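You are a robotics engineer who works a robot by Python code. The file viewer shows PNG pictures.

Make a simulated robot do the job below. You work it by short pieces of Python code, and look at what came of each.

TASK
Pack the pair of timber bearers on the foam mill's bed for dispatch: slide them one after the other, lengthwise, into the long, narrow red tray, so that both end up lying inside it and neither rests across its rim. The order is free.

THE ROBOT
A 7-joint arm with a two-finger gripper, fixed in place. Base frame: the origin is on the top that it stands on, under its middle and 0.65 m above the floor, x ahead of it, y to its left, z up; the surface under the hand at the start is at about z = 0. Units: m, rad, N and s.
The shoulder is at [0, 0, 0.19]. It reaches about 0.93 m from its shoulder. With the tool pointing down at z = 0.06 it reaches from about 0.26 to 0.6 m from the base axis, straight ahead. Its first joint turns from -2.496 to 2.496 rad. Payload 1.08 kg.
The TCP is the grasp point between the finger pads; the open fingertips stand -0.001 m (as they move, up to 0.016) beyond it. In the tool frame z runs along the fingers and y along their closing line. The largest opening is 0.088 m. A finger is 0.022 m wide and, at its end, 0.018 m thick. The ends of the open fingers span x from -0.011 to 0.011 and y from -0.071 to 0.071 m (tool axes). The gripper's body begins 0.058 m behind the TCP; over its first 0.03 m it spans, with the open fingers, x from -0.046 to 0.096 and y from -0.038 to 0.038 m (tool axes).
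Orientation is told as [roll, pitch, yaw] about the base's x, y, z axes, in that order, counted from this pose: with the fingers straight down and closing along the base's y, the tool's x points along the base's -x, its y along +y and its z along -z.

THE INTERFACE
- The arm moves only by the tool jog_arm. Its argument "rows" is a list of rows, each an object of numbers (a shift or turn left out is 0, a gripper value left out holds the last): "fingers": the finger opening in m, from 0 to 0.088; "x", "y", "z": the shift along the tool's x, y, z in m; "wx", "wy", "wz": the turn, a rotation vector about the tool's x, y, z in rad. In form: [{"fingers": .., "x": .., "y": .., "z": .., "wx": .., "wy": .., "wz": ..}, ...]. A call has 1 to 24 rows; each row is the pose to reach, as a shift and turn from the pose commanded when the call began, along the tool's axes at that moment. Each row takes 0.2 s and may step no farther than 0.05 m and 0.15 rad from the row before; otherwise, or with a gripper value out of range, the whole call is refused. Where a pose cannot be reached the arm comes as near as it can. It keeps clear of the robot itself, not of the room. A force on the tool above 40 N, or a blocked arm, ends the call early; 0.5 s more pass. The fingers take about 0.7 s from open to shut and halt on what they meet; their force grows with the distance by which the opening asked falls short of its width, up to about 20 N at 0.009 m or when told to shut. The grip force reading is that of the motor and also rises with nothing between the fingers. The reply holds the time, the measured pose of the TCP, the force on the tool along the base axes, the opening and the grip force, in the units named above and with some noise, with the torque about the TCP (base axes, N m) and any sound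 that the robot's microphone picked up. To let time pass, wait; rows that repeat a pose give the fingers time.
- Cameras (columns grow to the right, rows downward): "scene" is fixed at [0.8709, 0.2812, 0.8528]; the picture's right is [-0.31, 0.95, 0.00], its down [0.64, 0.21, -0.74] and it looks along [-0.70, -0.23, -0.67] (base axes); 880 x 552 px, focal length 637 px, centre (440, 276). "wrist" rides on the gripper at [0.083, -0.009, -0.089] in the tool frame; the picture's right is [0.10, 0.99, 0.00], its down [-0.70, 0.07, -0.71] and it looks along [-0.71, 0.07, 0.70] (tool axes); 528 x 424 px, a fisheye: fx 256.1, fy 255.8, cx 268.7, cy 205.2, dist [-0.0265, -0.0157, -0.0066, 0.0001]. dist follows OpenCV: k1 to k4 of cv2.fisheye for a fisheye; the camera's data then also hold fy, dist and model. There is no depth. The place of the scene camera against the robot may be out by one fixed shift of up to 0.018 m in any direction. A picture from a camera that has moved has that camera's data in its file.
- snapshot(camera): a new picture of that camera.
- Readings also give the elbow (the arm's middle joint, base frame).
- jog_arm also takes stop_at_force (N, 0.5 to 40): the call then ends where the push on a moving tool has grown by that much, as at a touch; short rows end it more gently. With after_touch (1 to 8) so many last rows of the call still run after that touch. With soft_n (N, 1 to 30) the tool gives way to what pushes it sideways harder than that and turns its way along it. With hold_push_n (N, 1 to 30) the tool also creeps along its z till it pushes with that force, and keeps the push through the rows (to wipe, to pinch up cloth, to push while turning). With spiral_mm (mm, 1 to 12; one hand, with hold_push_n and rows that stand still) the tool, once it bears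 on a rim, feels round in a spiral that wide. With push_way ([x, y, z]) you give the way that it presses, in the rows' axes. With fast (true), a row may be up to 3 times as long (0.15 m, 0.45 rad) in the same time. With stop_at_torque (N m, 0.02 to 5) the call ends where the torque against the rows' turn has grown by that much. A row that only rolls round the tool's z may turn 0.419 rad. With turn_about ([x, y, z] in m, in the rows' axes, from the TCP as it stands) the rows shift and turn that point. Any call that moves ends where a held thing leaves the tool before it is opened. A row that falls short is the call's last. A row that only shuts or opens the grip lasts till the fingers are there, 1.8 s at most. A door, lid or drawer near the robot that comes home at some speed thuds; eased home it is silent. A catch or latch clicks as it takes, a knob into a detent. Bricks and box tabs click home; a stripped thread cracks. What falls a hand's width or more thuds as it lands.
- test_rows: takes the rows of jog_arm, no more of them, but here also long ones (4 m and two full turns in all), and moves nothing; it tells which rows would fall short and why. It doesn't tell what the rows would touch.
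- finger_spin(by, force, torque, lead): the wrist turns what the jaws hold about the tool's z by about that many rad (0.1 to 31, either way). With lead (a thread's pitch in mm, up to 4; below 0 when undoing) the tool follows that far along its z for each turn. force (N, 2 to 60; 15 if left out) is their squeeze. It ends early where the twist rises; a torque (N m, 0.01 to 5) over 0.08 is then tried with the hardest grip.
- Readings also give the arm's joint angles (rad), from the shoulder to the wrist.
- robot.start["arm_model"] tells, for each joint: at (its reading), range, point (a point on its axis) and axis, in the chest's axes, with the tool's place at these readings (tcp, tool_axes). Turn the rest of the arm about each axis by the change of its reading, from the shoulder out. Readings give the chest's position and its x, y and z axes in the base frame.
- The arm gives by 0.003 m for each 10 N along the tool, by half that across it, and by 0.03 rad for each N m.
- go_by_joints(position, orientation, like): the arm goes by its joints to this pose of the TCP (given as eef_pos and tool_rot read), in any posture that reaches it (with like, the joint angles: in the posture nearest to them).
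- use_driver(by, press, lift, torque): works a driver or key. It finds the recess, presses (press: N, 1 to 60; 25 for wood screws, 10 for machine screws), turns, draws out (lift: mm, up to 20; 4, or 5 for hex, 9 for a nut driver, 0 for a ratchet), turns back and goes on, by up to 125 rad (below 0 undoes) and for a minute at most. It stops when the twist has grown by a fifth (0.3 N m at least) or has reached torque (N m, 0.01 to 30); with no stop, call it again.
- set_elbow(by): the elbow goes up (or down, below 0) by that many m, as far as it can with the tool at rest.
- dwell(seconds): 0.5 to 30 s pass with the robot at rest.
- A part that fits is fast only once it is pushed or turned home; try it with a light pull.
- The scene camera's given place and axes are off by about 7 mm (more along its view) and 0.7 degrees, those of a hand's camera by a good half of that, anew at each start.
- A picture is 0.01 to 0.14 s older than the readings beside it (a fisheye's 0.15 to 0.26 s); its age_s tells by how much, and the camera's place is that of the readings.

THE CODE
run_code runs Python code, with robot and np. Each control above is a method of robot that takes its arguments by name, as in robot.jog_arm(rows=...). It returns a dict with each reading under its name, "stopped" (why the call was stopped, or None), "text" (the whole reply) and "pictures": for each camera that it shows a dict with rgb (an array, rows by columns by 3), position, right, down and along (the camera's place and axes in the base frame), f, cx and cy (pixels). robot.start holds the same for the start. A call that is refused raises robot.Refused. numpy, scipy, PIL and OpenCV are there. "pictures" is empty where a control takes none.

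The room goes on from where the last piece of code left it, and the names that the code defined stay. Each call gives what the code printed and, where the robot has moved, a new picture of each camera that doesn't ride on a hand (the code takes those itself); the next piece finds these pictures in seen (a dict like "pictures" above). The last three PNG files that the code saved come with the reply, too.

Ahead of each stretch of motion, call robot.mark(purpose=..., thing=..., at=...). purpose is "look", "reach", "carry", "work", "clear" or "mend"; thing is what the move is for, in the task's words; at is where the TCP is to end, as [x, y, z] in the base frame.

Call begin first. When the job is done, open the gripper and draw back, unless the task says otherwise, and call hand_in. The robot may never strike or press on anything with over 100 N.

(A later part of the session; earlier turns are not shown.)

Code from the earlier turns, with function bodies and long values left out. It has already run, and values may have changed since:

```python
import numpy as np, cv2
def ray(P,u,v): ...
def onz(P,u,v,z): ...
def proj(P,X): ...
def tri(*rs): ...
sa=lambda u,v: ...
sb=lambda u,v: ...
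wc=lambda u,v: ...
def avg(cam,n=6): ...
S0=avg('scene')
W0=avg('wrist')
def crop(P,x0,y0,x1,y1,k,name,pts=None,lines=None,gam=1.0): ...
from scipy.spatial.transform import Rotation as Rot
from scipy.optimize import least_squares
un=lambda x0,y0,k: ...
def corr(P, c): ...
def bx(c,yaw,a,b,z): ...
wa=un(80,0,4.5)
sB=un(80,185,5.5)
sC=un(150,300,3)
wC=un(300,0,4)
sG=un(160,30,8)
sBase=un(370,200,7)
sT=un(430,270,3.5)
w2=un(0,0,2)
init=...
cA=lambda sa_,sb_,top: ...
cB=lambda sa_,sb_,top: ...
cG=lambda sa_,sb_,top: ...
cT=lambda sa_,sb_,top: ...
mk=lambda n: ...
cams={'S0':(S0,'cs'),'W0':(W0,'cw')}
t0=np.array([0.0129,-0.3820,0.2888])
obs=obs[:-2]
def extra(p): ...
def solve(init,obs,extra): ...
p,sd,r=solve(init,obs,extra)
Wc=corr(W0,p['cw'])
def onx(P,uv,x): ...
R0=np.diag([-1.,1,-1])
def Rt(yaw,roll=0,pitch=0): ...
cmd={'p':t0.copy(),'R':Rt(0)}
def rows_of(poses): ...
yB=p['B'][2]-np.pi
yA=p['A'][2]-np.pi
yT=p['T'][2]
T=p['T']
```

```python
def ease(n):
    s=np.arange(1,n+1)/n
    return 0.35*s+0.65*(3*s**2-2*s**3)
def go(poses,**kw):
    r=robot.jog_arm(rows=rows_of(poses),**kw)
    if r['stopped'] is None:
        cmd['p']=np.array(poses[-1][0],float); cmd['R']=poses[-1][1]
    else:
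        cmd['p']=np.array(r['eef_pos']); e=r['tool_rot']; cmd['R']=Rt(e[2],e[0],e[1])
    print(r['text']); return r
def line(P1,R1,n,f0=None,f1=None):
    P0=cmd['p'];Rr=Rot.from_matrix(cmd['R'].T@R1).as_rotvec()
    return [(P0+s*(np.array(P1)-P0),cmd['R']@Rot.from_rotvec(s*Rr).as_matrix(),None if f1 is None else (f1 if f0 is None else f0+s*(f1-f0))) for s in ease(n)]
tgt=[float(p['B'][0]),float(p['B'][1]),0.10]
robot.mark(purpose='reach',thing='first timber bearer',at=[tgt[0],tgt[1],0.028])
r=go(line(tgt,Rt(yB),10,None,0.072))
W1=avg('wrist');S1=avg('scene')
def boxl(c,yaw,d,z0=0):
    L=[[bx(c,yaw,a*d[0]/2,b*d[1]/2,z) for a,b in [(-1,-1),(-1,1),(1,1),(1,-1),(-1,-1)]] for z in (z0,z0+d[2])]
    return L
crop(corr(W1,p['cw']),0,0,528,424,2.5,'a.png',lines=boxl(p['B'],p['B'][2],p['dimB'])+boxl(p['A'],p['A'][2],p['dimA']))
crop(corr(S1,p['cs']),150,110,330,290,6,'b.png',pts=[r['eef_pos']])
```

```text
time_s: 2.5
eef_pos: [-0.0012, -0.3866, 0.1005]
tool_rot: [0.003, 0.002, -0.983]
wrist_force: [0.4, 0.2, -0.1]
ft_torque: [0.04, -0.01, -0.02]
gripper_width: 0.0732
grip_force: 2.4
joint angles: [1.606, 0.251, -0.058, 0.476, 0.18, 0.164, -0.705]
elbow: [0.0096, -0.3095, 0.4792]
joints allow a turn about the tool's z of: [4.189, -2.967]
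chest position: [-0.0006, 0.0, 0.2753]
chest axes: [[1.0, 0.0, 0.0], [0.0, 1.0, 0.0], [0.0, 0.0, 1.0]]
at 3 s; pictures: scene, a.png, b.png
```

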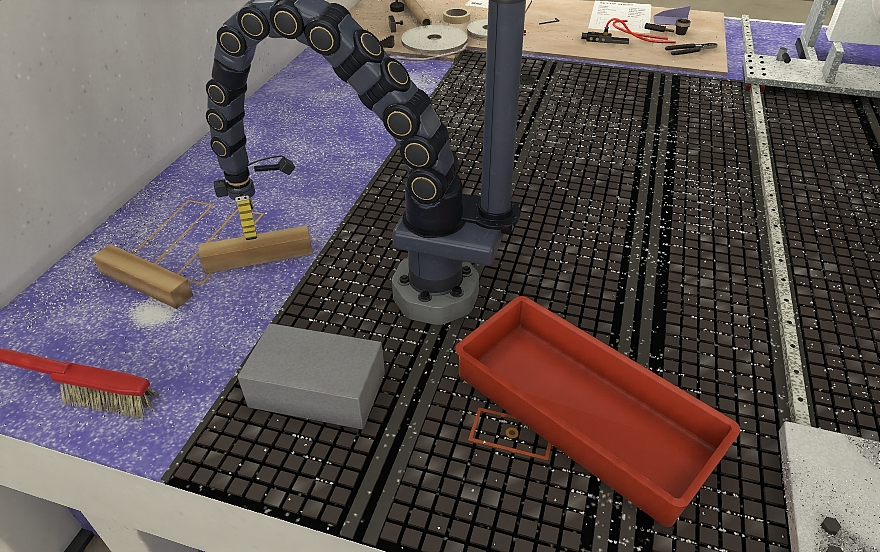

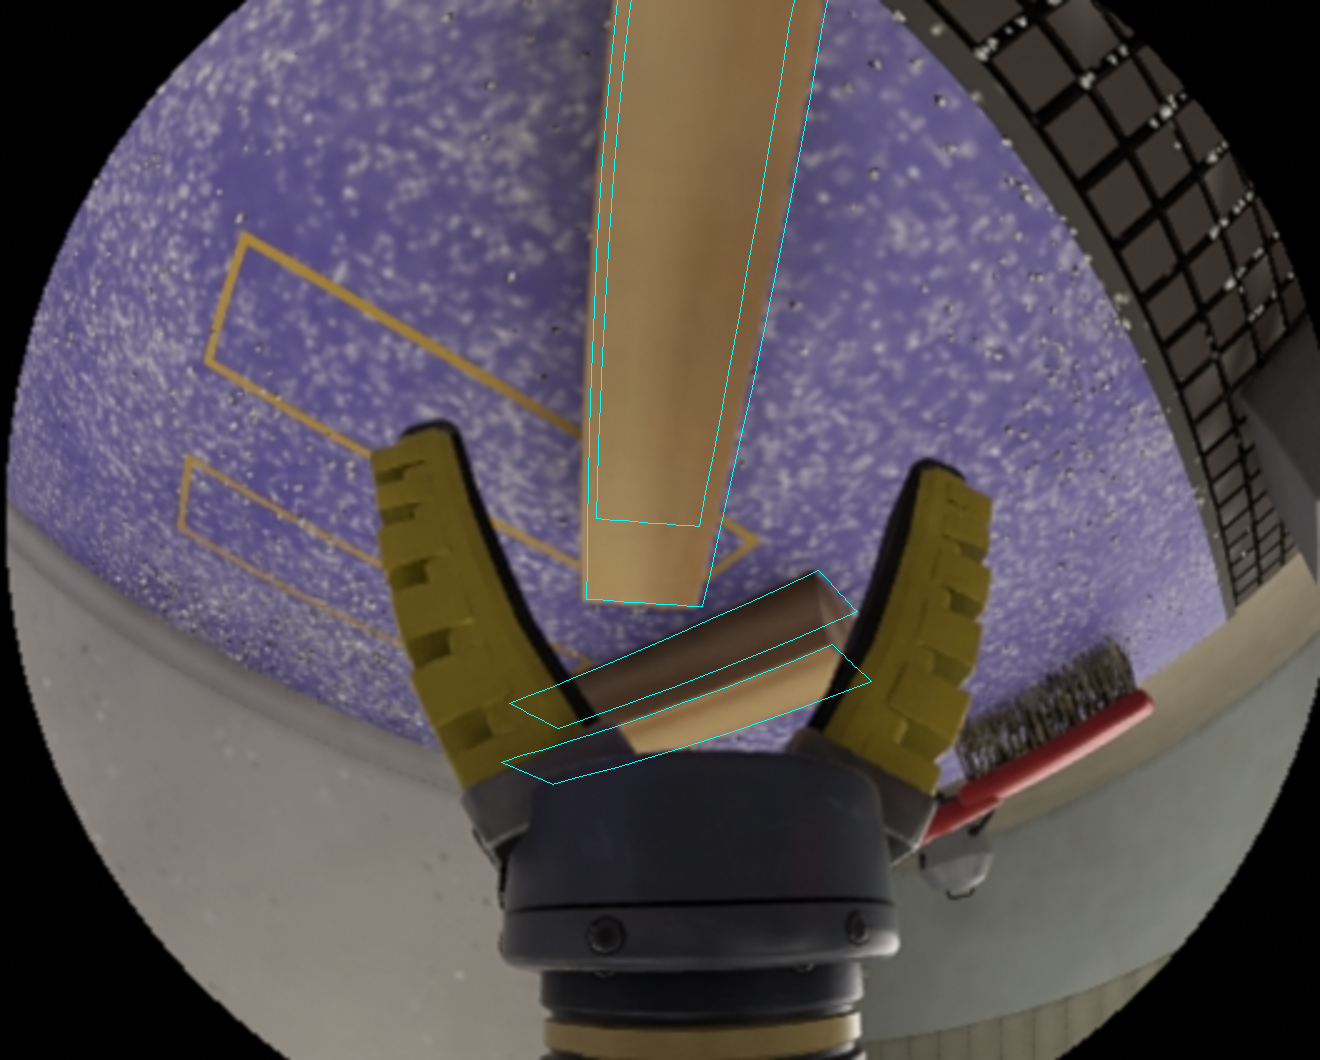

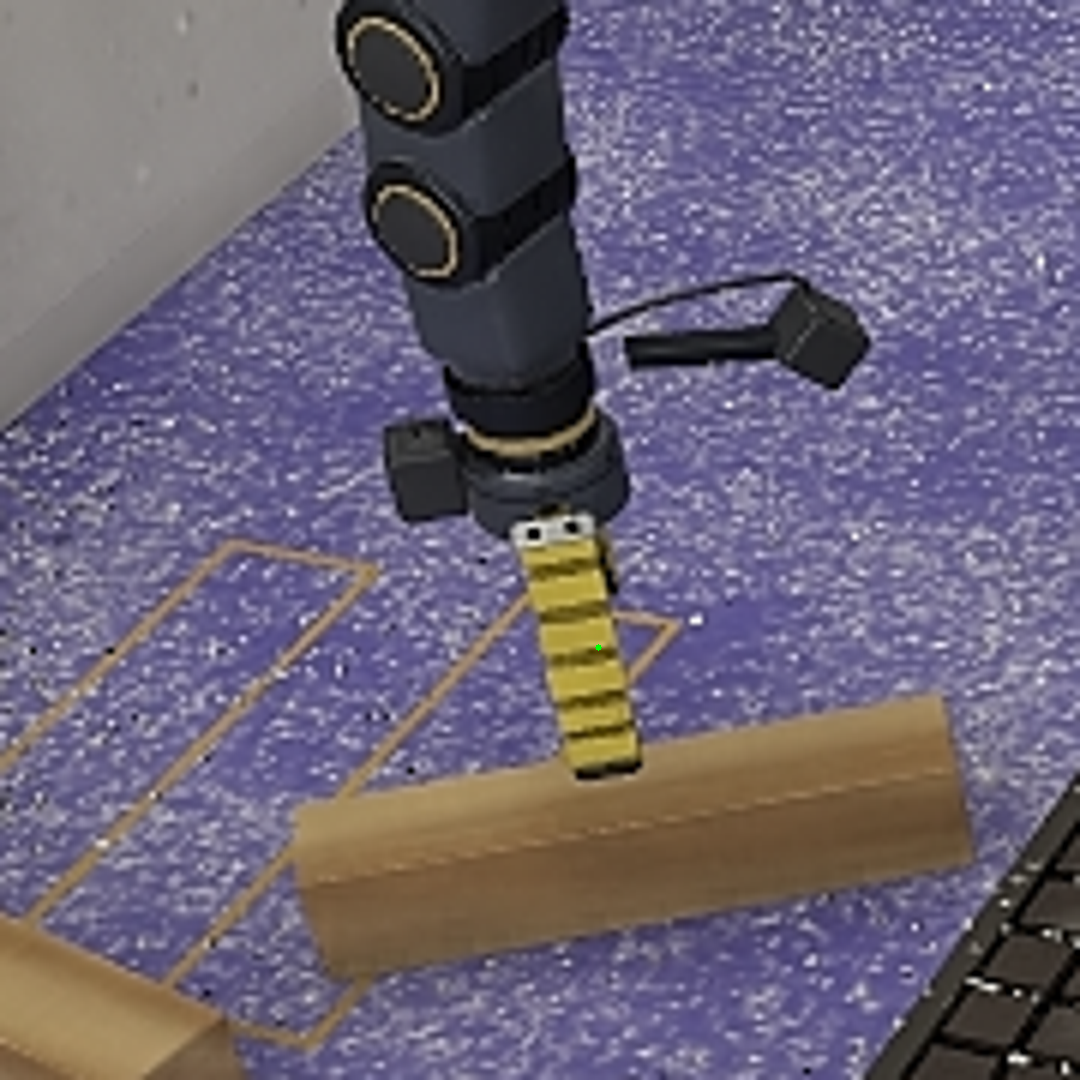

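```python
robot.mark(purpose='reach',thing='first timber bearer',at=[tgt[0],tgt[1],0.025])
g=[tgt[0]+.0005,tgt[1]-.0005,0.025]
r=go(line(g,Rt(yB),5)+[(np.array(g),Rt(yB),0.0)])
rB=r
W2=avg('wrist');S2=avg('scene')
crop(corr(W2,p['cw']),0,0,528,424,2.5,'a.png',lines=boxl(p['B'],p['B'][2],p['dimB']))
crop(corr(S2,p['cs']),150,130,330,310,6,'b.png',pts=[r['eef_pos']])
```

```text
time_s: 4.0
eef_pos: [0.0002, -0.3903, 0.0473]
tool_rot: [-0.051, -0.004, -0.987]
wrist_force: [0.3, 0.5, 0.3]
ft_torque: [0.02, 0.01, 0.0]
gripper_width: 0.0815
grip_force: 1.3
joint angles: [1.595, 0.3, -0.079, 0.478, 0.183, 0.101, -0.656]
elbow: [0.0217, -0.3286, 0.4335]
joints allow a turn about the tool's z of: [4.189, -3.142]
chest position: [-0.0006, 0.0, 0.2753]
chest axes: [[1.0, 0.0, 0.0], [0.0, 1.0, 0.0], [0.0, 0.0, 1.0]]
stops so far: 1, the hardest at 42 N
stopped in row 6: the force on the tool passed its limit at 42 N (the readings are from after the stop); the commanded pose is now the measured one
at 4 s; hardest force stop 42 N; pictures: scene, a.png, b.png
```

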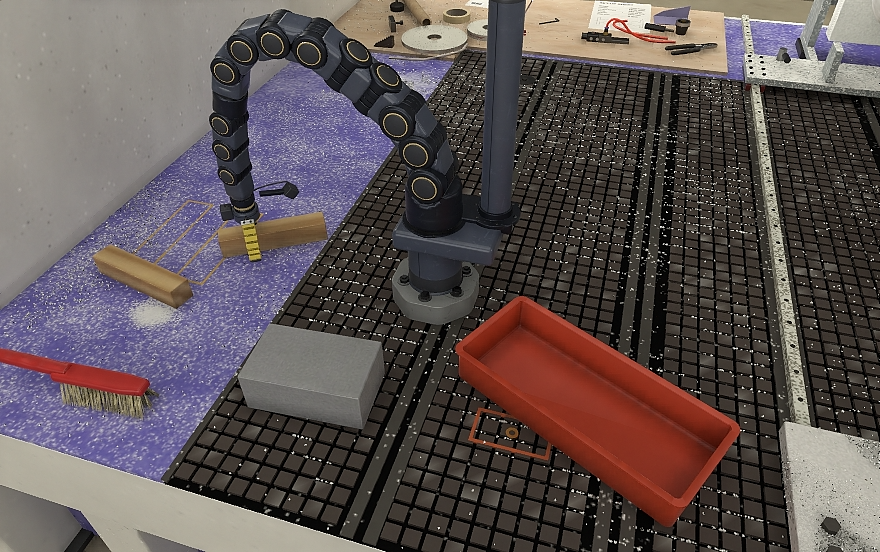

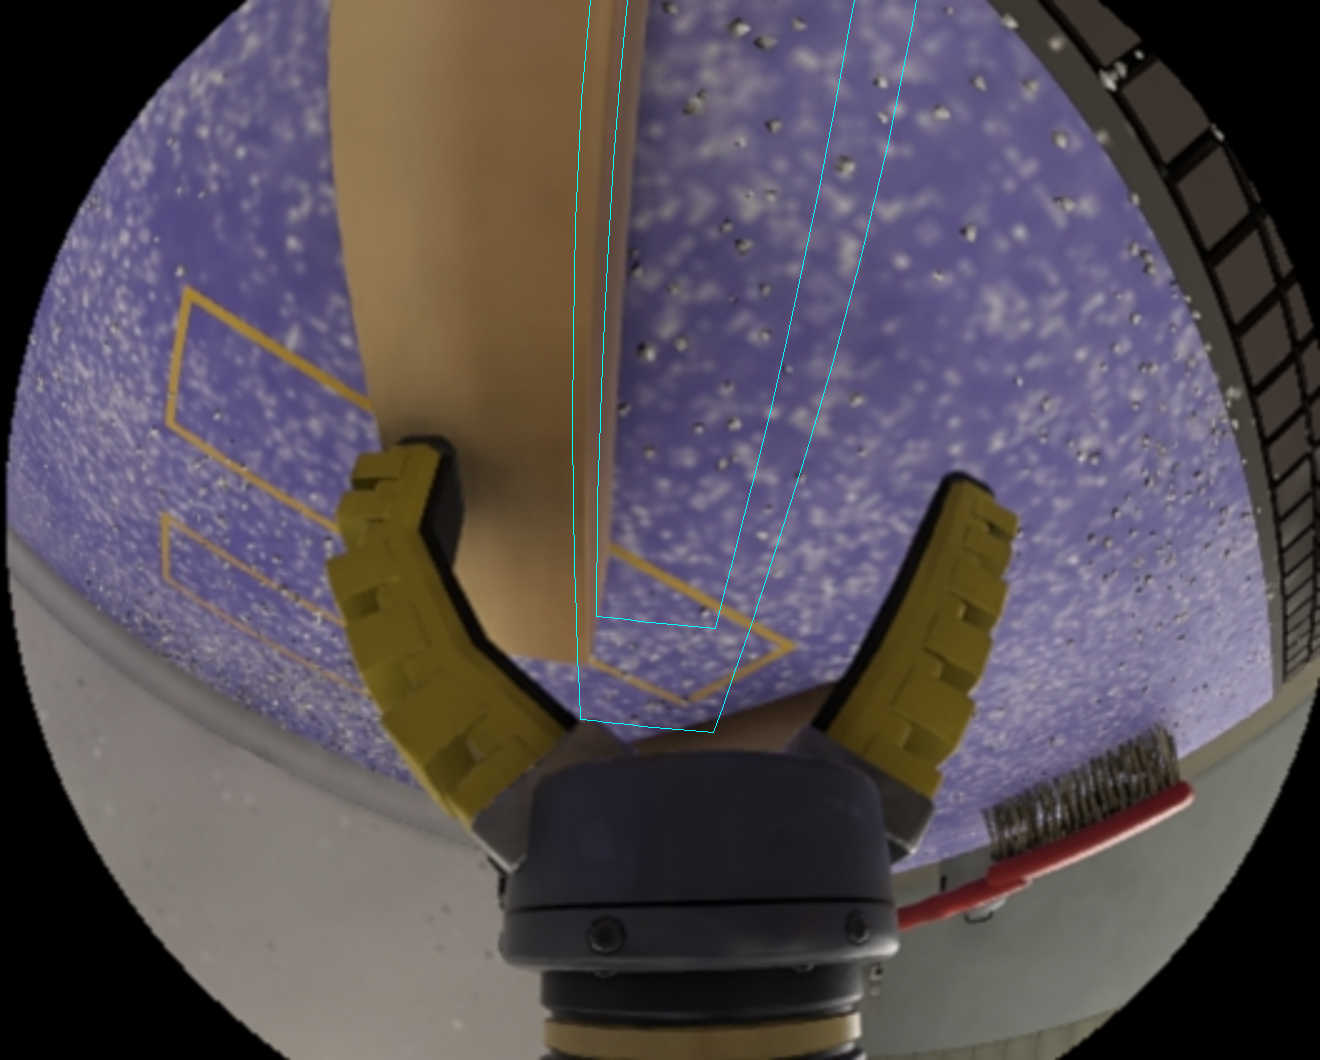

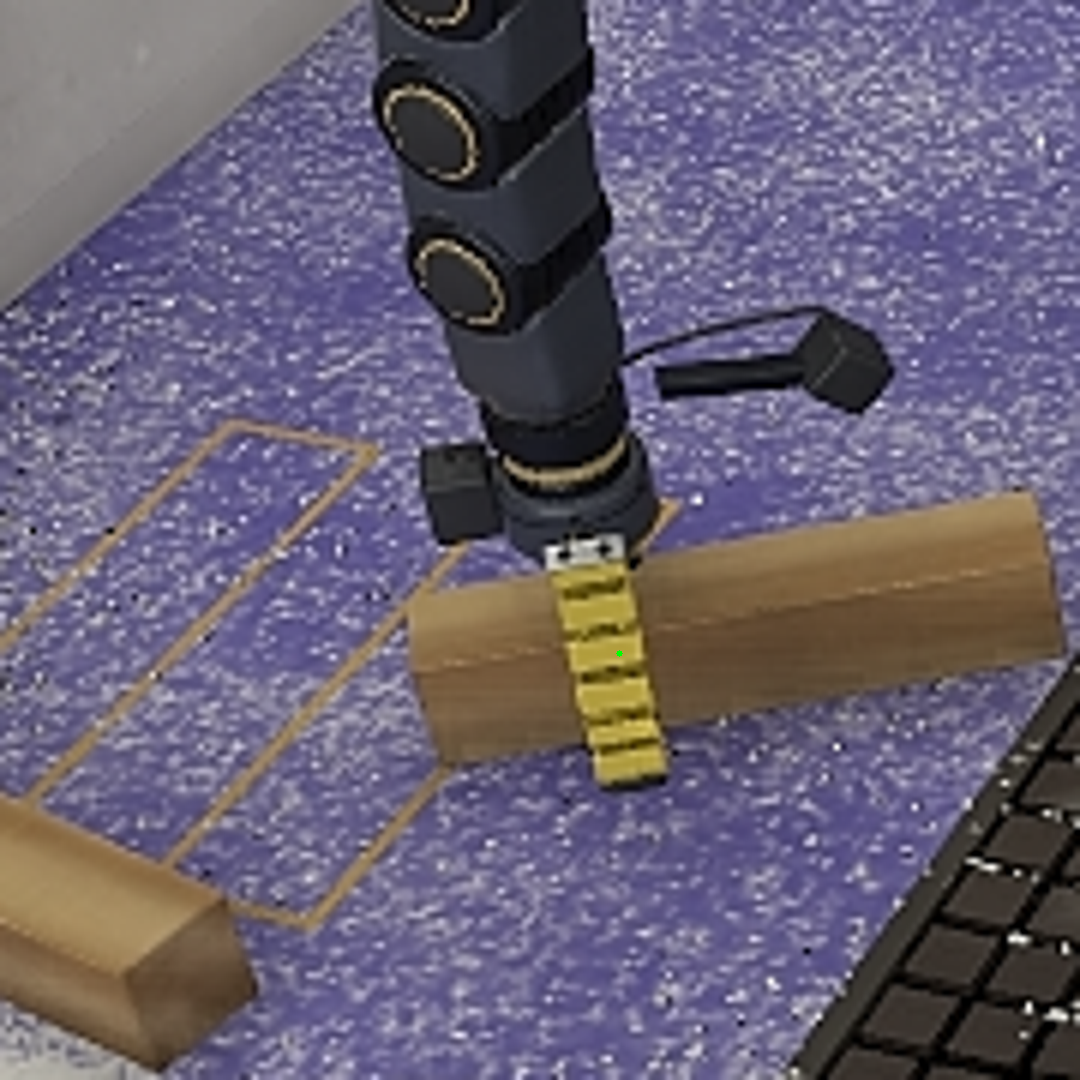

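```python
s2=un(150,130,6)
Sc=corr(S2,p['cs'])
def fitbox(ob,x0,dim,z0=0):
    f=lambda x:np.concatenate([proj(C,bx(x,x[2],a*dim[0]/2,b*dim[1]/2,z0+t*dim[2]))[0]-uv for C,(a,b,t),uv in ob])
    R=least_squares(f,x0,x_scale=.01); return R.x,R.fun
ob=[(Sc,(-1,1,1),s2(408,597)),(Sc,(-1,-1,1),s2(415,672)),(Sc,(-1,-1,0),s2(443,767)),(Sc,(1,1,1),s2(1033,490)),(Sc,(1,-1,1),s2(1049,561)),(Sc,(1,-1,0),s2(1067,653))]
B2,f=fitbox(ob,p['B'],p['dimB']);print(B2,f,B2-p['B'])
W2=avg('wrist');S2=avg('scene')
crop(corr(W2,p['cw']),0,0,528,424,2.5,'a.png',lines=boxl(B2,B2[2],p['dimB']))
crop(corr(S2,p['cs']),80,130,340,320,5,'b.png',lines=boxl(B2,B2[2],p['dimB'])+boxl(p['A'],p['A'][2],p['dimA']))
```

```text
[-0.0542 -0.3778  2.1566] [ 0.2204  0.0094 -0.2708  0.0047 -0.0881  0.0533 -0.0584 -0.06    0.3458
 -0.2305 -0.1454  0.185 ] [-0.0545  0.0094 -0.0017]
at 4 s; pictures: a.png, b.png
```

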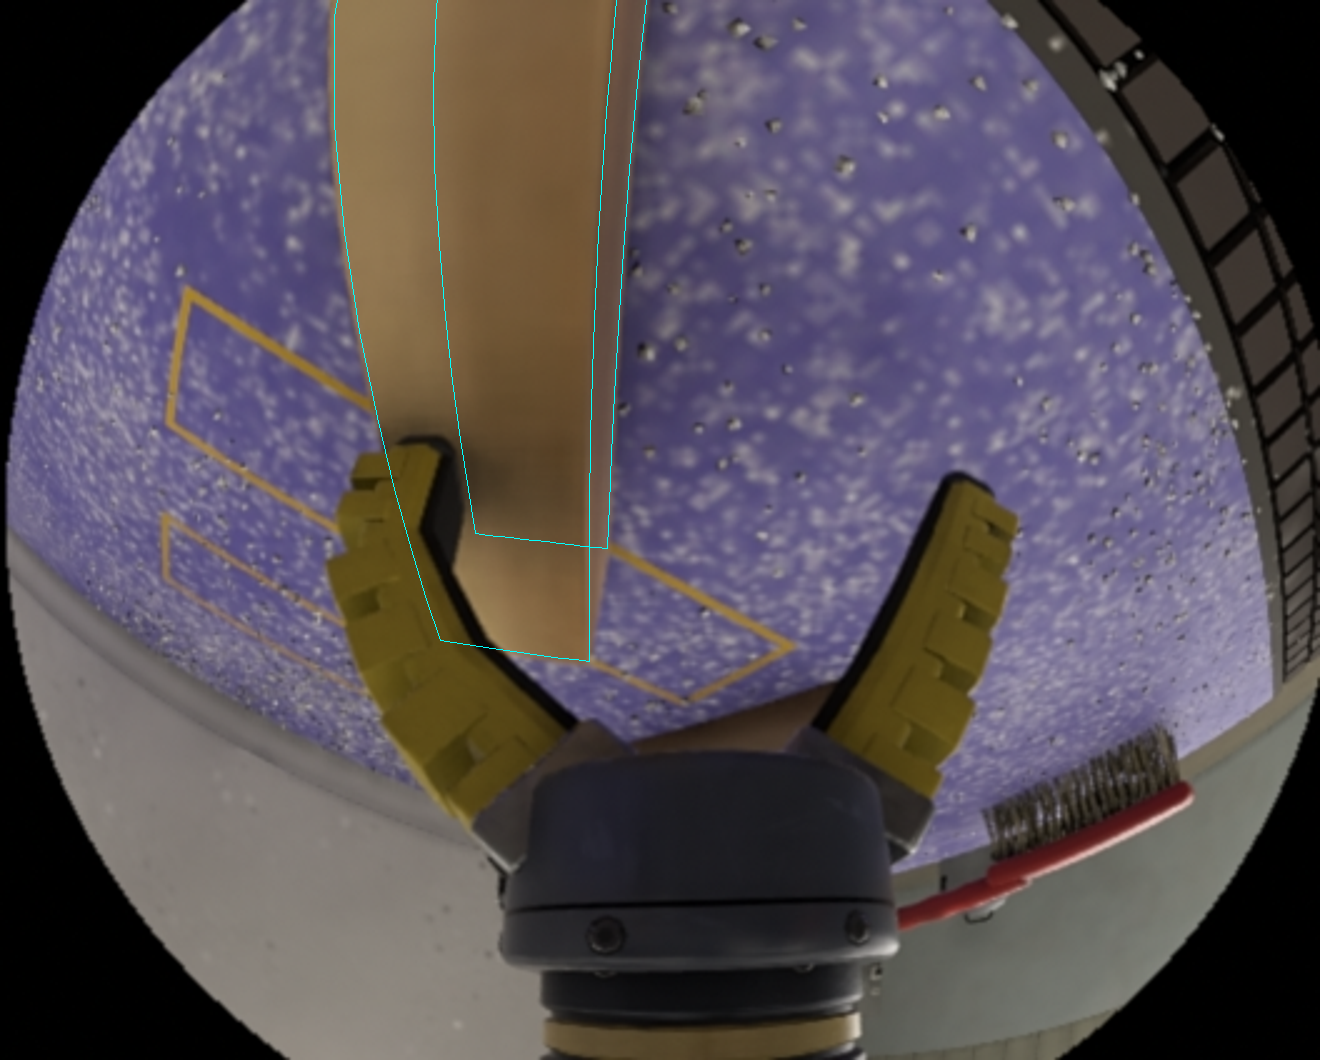

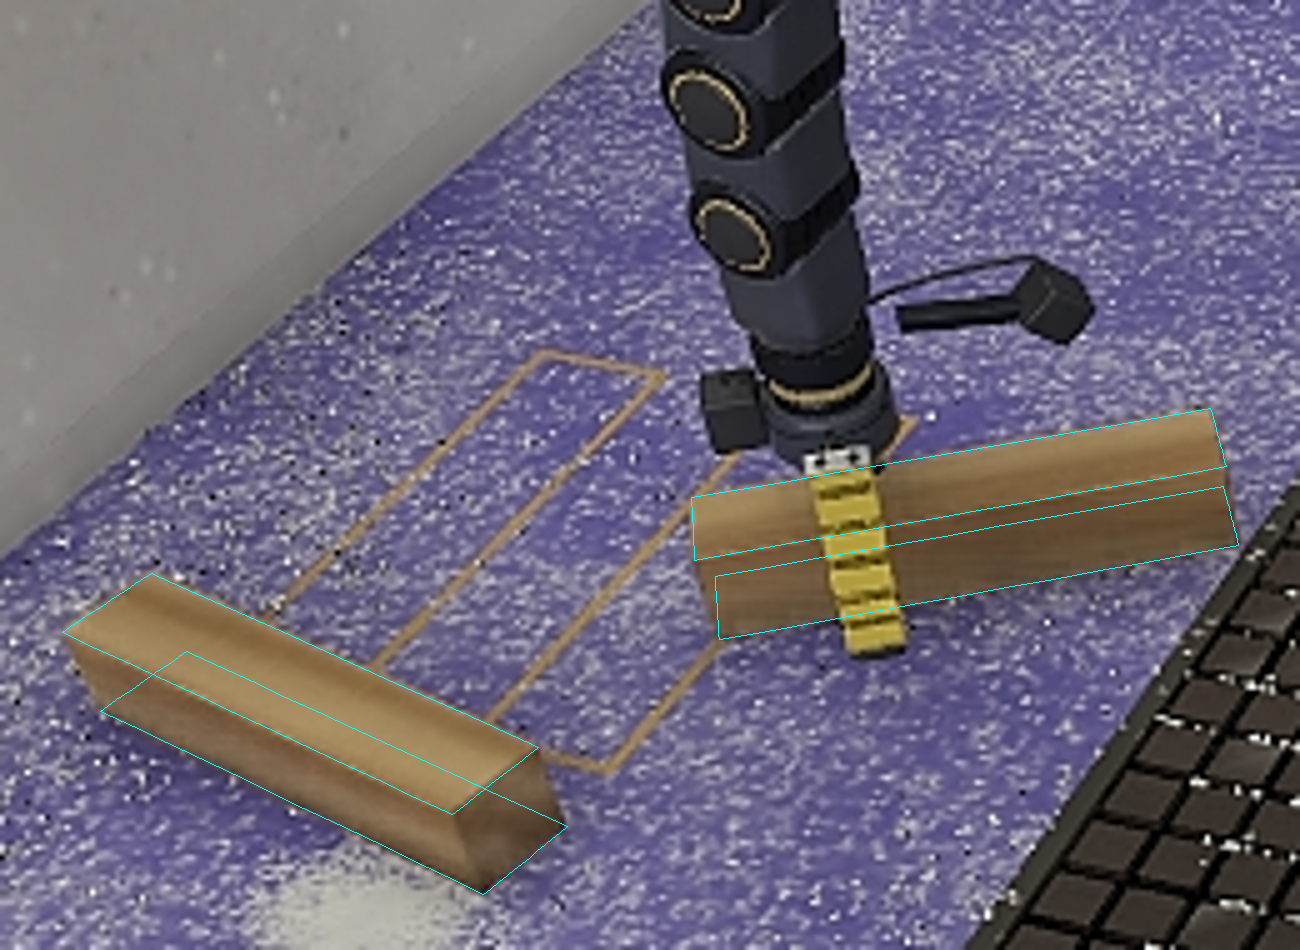

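```python
yB=B2[2]-np.pi
over=np.array([B2[0],B2[1],0.07])
robot.mark(purpose='mend',thing='first timber bearer',at=[float(v) for v in over])
P0=cmd['p'].copy(); Rs=cmd['R'].copy(); Rr=Rot.from_matrix(Rs.T@Rt(yB)).as_rotvec()
poses=[]
for s,z in [(0,.058),(0.02,.072),(.2,.080),(.55,.082),(.87,.077),(1,.07)]:
    q=P0+s*(over-P0); q[2]=z
    poses.append((q,Rs@Rot.from_rotvec(s*Rr).as_matrix(),0.078))
r=go(poses)
W3=avg('wrist');S3=avg('scene')
crop(corr(W3,p['cw']),0,0,528,424,2.,'a.png',lines=boxl(B2,B2[2],p['dimB']))
crop(corr(S3,p['cs']),80,130,340,320,4,'b.png',lines=boxl(B2,B2[2],p['dimB'])+boxl(p['A'],p['A'][2],p['dimA']))
```

```text
time_s: 5.6
eef_pos: [-0.0556, -0.3761, 0.0694]
tool_rot: [0.016, -0.003, -0.987]
wrist_force: [0.2, -0.2, 0.2]
ft_torque: [-0.01, -0.02, -0.01]
gripper_width: 0.0782
grip_force: 1.7
joint angles: [1.73, 0.278, -0.009, 0.482, 0.068, 0.131, -0.791]
elbow: [-0.0458, -0.3171, 0.4572]
joints allow a turn about the tool's z of: [4.363, -2.793]
chest position: [-0.0006, 0.0, 0.2753]
chest axes: [[1.0, 0.0, 0.0], [0.0, 1.0, 0.0], [0.0, 0.0, 1.0]]
stops so far: 1, the hardest at 42 N
at 6 s; pictures: scene, a.png, b.png
```

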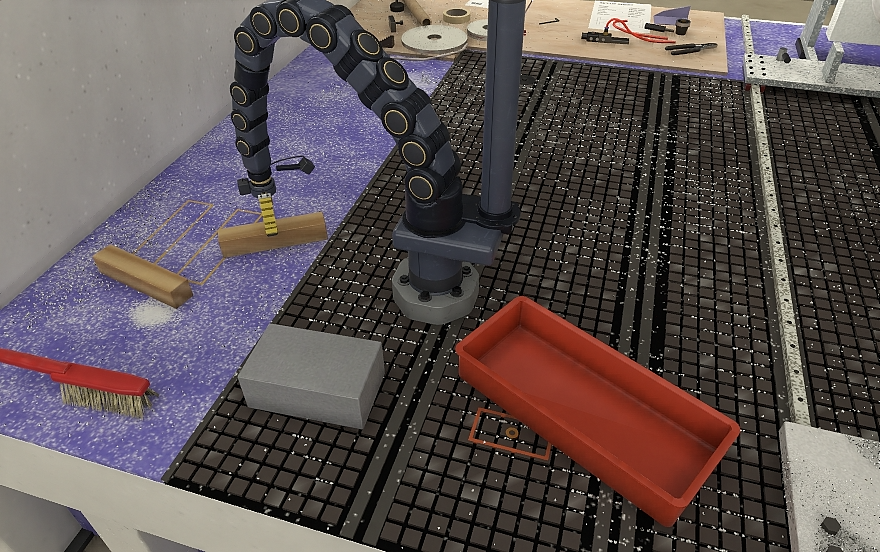

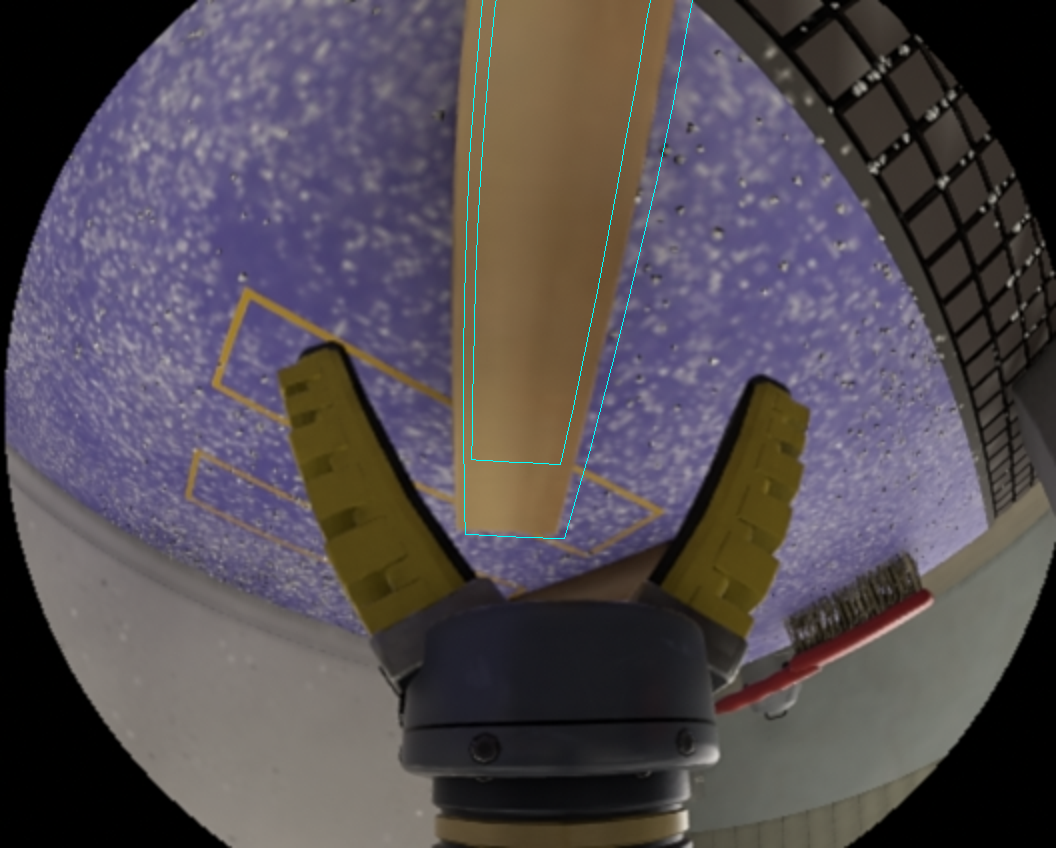

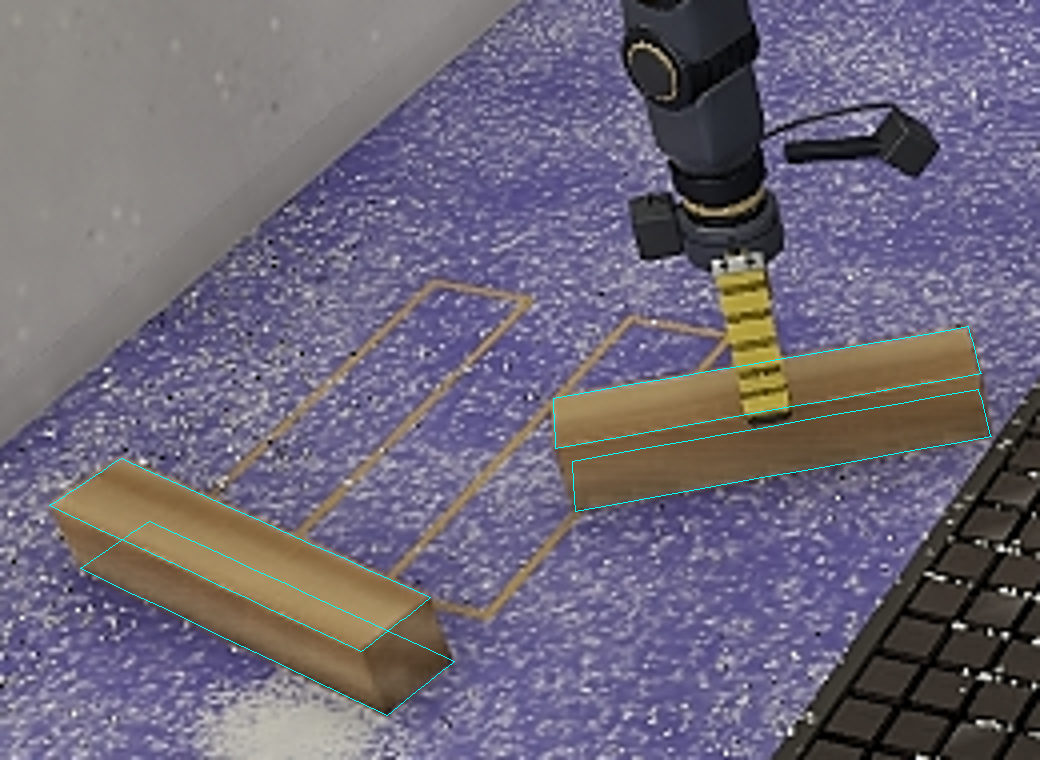

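```python
g=np.array([B2[0],B2[1]-.001,0.025])
robot.mark(purpose='reach',thing='first timber bearer',at=[float(v) for v in g])
r=go(line(g,Rt(yB),5)+[(g,Rt(yB),0.0)])
rB=r
W4=avg('wrist');S4=avg('scene')
crop(corr(W4,p['cw']),0,0,528,424,2.5,'a.png',lines=boxl(B2,B2[2],p['dimB']))
crop(corr(S4,p['cs']),170,130,350,310,5,'b.png',pts=[r['eef_pos']],lines=boxl(B2,B2[2],p['dimB']))
```

```text
time_s: 8.0
eef_pos: [-0.0558, -0.3784, 0.0253]
tool_rot: [0.011, -0.006, -0.988]
wrist_force: [-0.1, -0.2, -0.8]
ft_torque: [-0.09, -0.04, 0.02]
gripper_width: 0.0451
grip_force: 19.1
joint angles: [1.724, 0.323, -0.005, 0.473, 0.059, 0.094, -0.787]
elbow: [-0.0502, -0.3288, 0.4157]
joints allow a turn about the tool's z of: [4.363, -2.793]
chest position: [-0.0006, 0.0, 0.2753]
chest axes: [[1.0, 0.0, 0.0], [0.0, 1.0, 0.0], [0.0, 0.0, 1.0]]
stops so far: 1, the hardest at 42 N
at 8 s; pictures: scene, a.png, b.png
```

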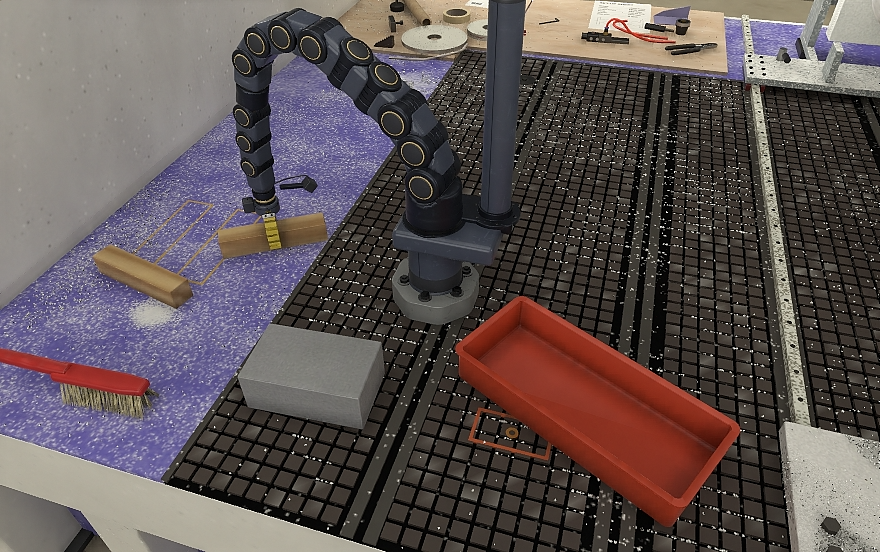

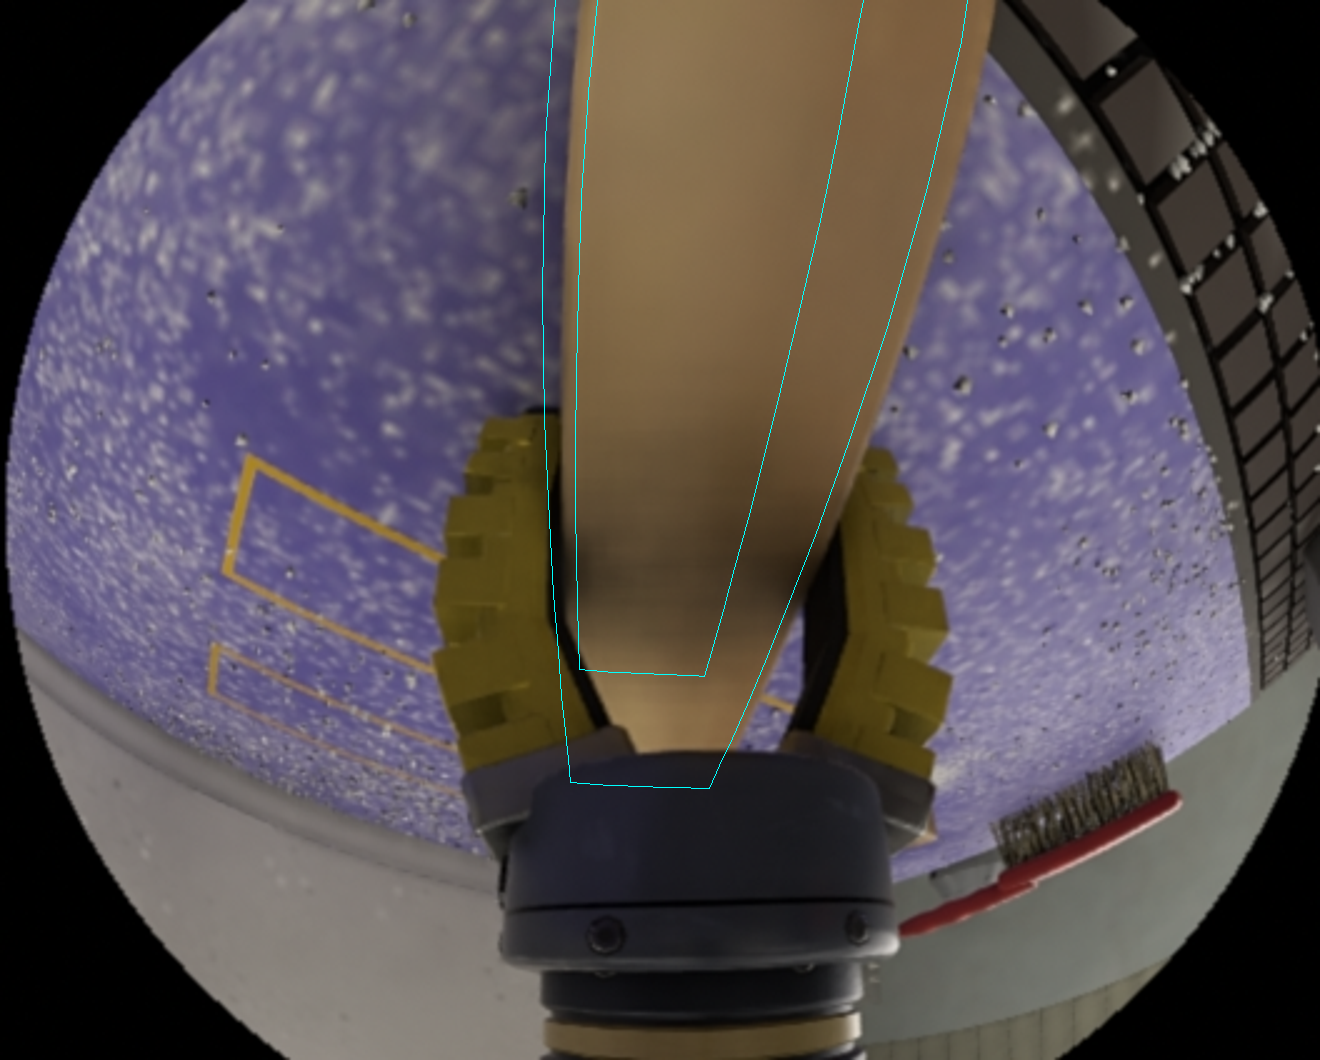

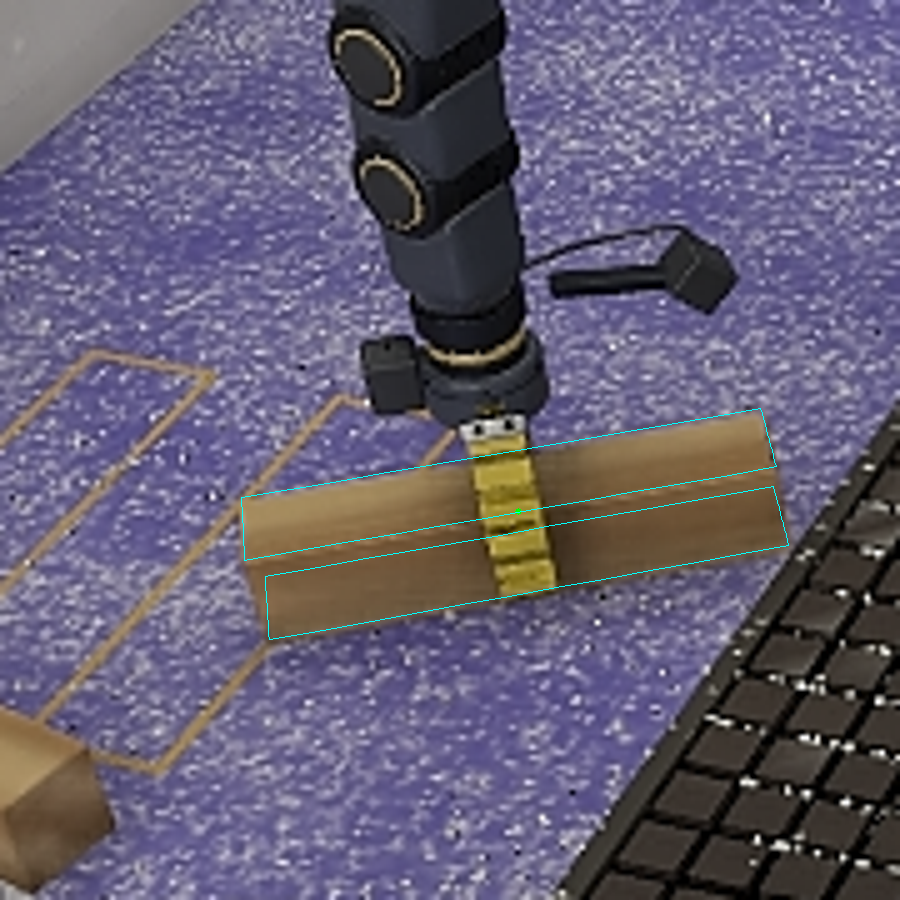

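```python
print('post',onz(Sc,498,213,.17),onz(Sc,498,213,.19))
def sm(x): x=np.clip(x,0,1); return 3*x**2-2*x**3
def resample(fn,n,ramp=3,rw=.3):
    u=np.linspace(0,1,800); Q=np.array([fn(x) for x in u])
    d=np.maximum(np.linalg.norm(np.diff(Q[:,:3],axis=0),axis=1),rw*np.abs(np.diff(Q[:,3])))+1e-9
    s=np.r_[0,np.cumsum(d)]
    k=np.arange(n)+.5; v=np.minimum(1,np.minimum(k,n-k)/ramp); c=np.cumsum(v)/v.sum()*s[-1]
    out=np.array([fn(x) for x in np.interp(c,s,u)])
    A=np.vstack([Q[0],out]); print('max step',np.linalg.norm(np.diff(A[:,:3],axis=0),axis=1).max(),np.abs(np.diff(A[:,3])).max())
    return out
def arc(P0,y0,P1,y1,zfn,lead=0.,tail=0.):
    r0,r1=np.hypot(*P0[:2]),np.hypot(*P1[:2]); a0,a1=np.arctan2(P0[1],P0[0]),np.arctan2(P1[1],P1[0])
    def fn(u):
        s=sm((u-lead)/(1-lead-tail)); rr=r0+s*(r1-r0); a=a0+s*(a1-a0)
        return np.array([rr*np.cos(a),rr*np.sin(a),zfn(u),y0+s*(y1-y0)])
    return fn
pre=bx(T,yT,-0.01,0.022,0.125)
zfn=lambda u:0.025+0.135*np.sin(np.pi/2*min(1,u/.38))-0.035*sm((u-.75)/.25)
Q=resample(arc(cmd['p'],yB,pre,yT,zfn,lead=.04),24,ramp=3.5)
print(Q)
poses=[(q[:3],Rt(q[3]),None) for q in Q]
tr=robot.test_rows(rows=rows_of(poses))['text'];print(tr)
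```

```text
post [-0.0625  0.1011  0.17  ] [-0.0355  0.1064  0.19  ]
max step 0.05335339568342825 0.11066440523476384
[[-0.0542 -0.3788  0.0326 -0.985 ]
 [-0.0534 -0.3789  0.0555 -0.9835]
 [-0.0347 -0.3806  0.088  -0.9464]
 [ 0.0093 -0.3811  0.1177 -0.8596]
 [ 0.0589 -0.3755  0.1365 -0.761 ]
 [ 0.1093 -0.3628  0.1487 -0.6579]
 [ 0.1582 -0.343   0.156  -0.5528]
 [ 0.2043 -0.3163  0.1595 -0.4465]
 [ 0.2462 -0.2833  0.16   -0.3396]
 [ 0.283  -0.2446  0.16   -0.2324]
 [ 0.3139 -0.2011  0.16   -0.1248]
 [ 0.3383 -0.1537  0.16   -0.0169]
 [ 0.3557 -0.1033  0.16    0.0914]
 [ 0.3656 -0.0508  0.16    0.2   ]
 [ 0.3679  0.0025  0.16    0.309 ]
 [ 0.3624  0.0555  0.16    0.4184]
 [ 0.3493  0.1073  0.16    0.5282]
 [ 0.3287  0.1565  0.16    0.6383]
 [ 0.3013  0.2022  0.16    0.7489]
 [ 0.2674  0.2433  0.157   0.8595]
 [ 0.2285  0.2786  0.1475  0.969 ]
 [ 0.1987  0.2996  0.1366  1.0453]
 [ 0.1803  0.3104  0.1282  1.0899]
 [ 0.1742  0.3136  0.125   1.1044]]
every row is in reach
at 8 s; pictures: scene
```

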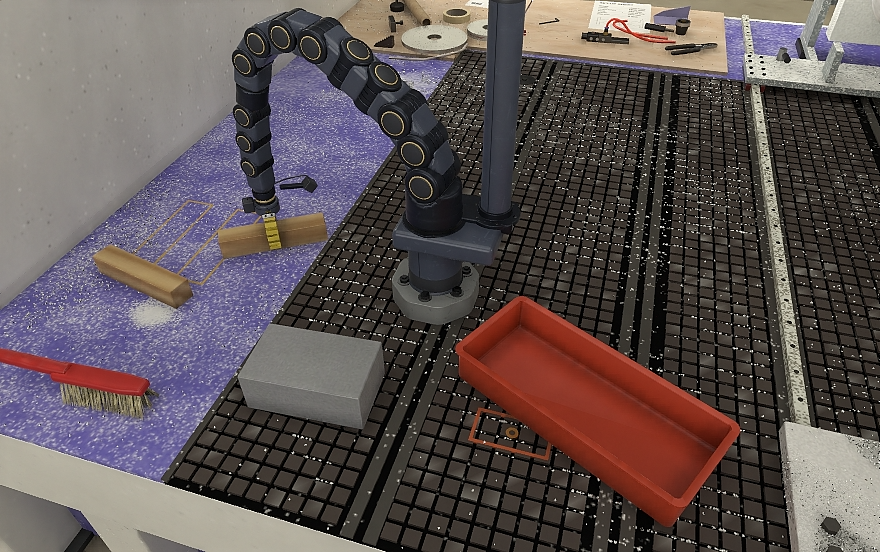

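```python
Q=resample(arc(cmd['p'],yB,pre,yT,zfn,lead=.04),24,ramp=2)
poses=[(q[:3],Rt(q[3]),None) for q in Q]
robot.mark(purpose='carry',thing='first timber bearer',at=[float(v) for v in bx(T,yT,0.068,0.022,0.03)])
r=go(poses); r5=r
W5=avg('wrist');S5=avg('scene')
tl=boxl(T,yT,[p['dimT'][0],p['dimT'][1],p['dimT'][2]-.004],.004)
crop(corr(W5,p['cw']),0,0,528,424,2.5,'a.png',lines=tl)
e=np.array(r['eef_pos'])
crop(corr(S5,p['cs']),430,200,770,550,3.5,'b.png',pts=[e],lines=tl+boxl(bx(e,yT,0,.004,0),r['tool_rot'][2],p['dimB'],e[2]-.025))
```

```text
max step 0.04989385247938899 0.10350643901309864
time_s: 13.3
eef_pos: [0.1725, 0.3118, 0.1331]
tool_rot: [-0.013, -0.011, 1.098]
wrist_force: [0.6, -0.7, -1.9]
ft_torque: [0.0, -0.02, 0.01]
gripper_width: 0.0451
grip_force: 18.9
joint angles: [-0.977, 0.187, -0.223, 0.52, 0.726, 0.187, -0.51]
elbow: [0.0898, 0.2605, 0.5063]
joints allow a turn about the tool's z of: [0.349, -3.665]
chest position: [-0.0006, 0.0, 0.2753]
chest axes: [[1.0, 0.0, 0.0], [0.0, 1.0, 0.0], [0.0, 0.0, 1.0]]
stops so far: 1, the hardest at 42 N
at 13 s; pictures: scene, a.png, b.png
```

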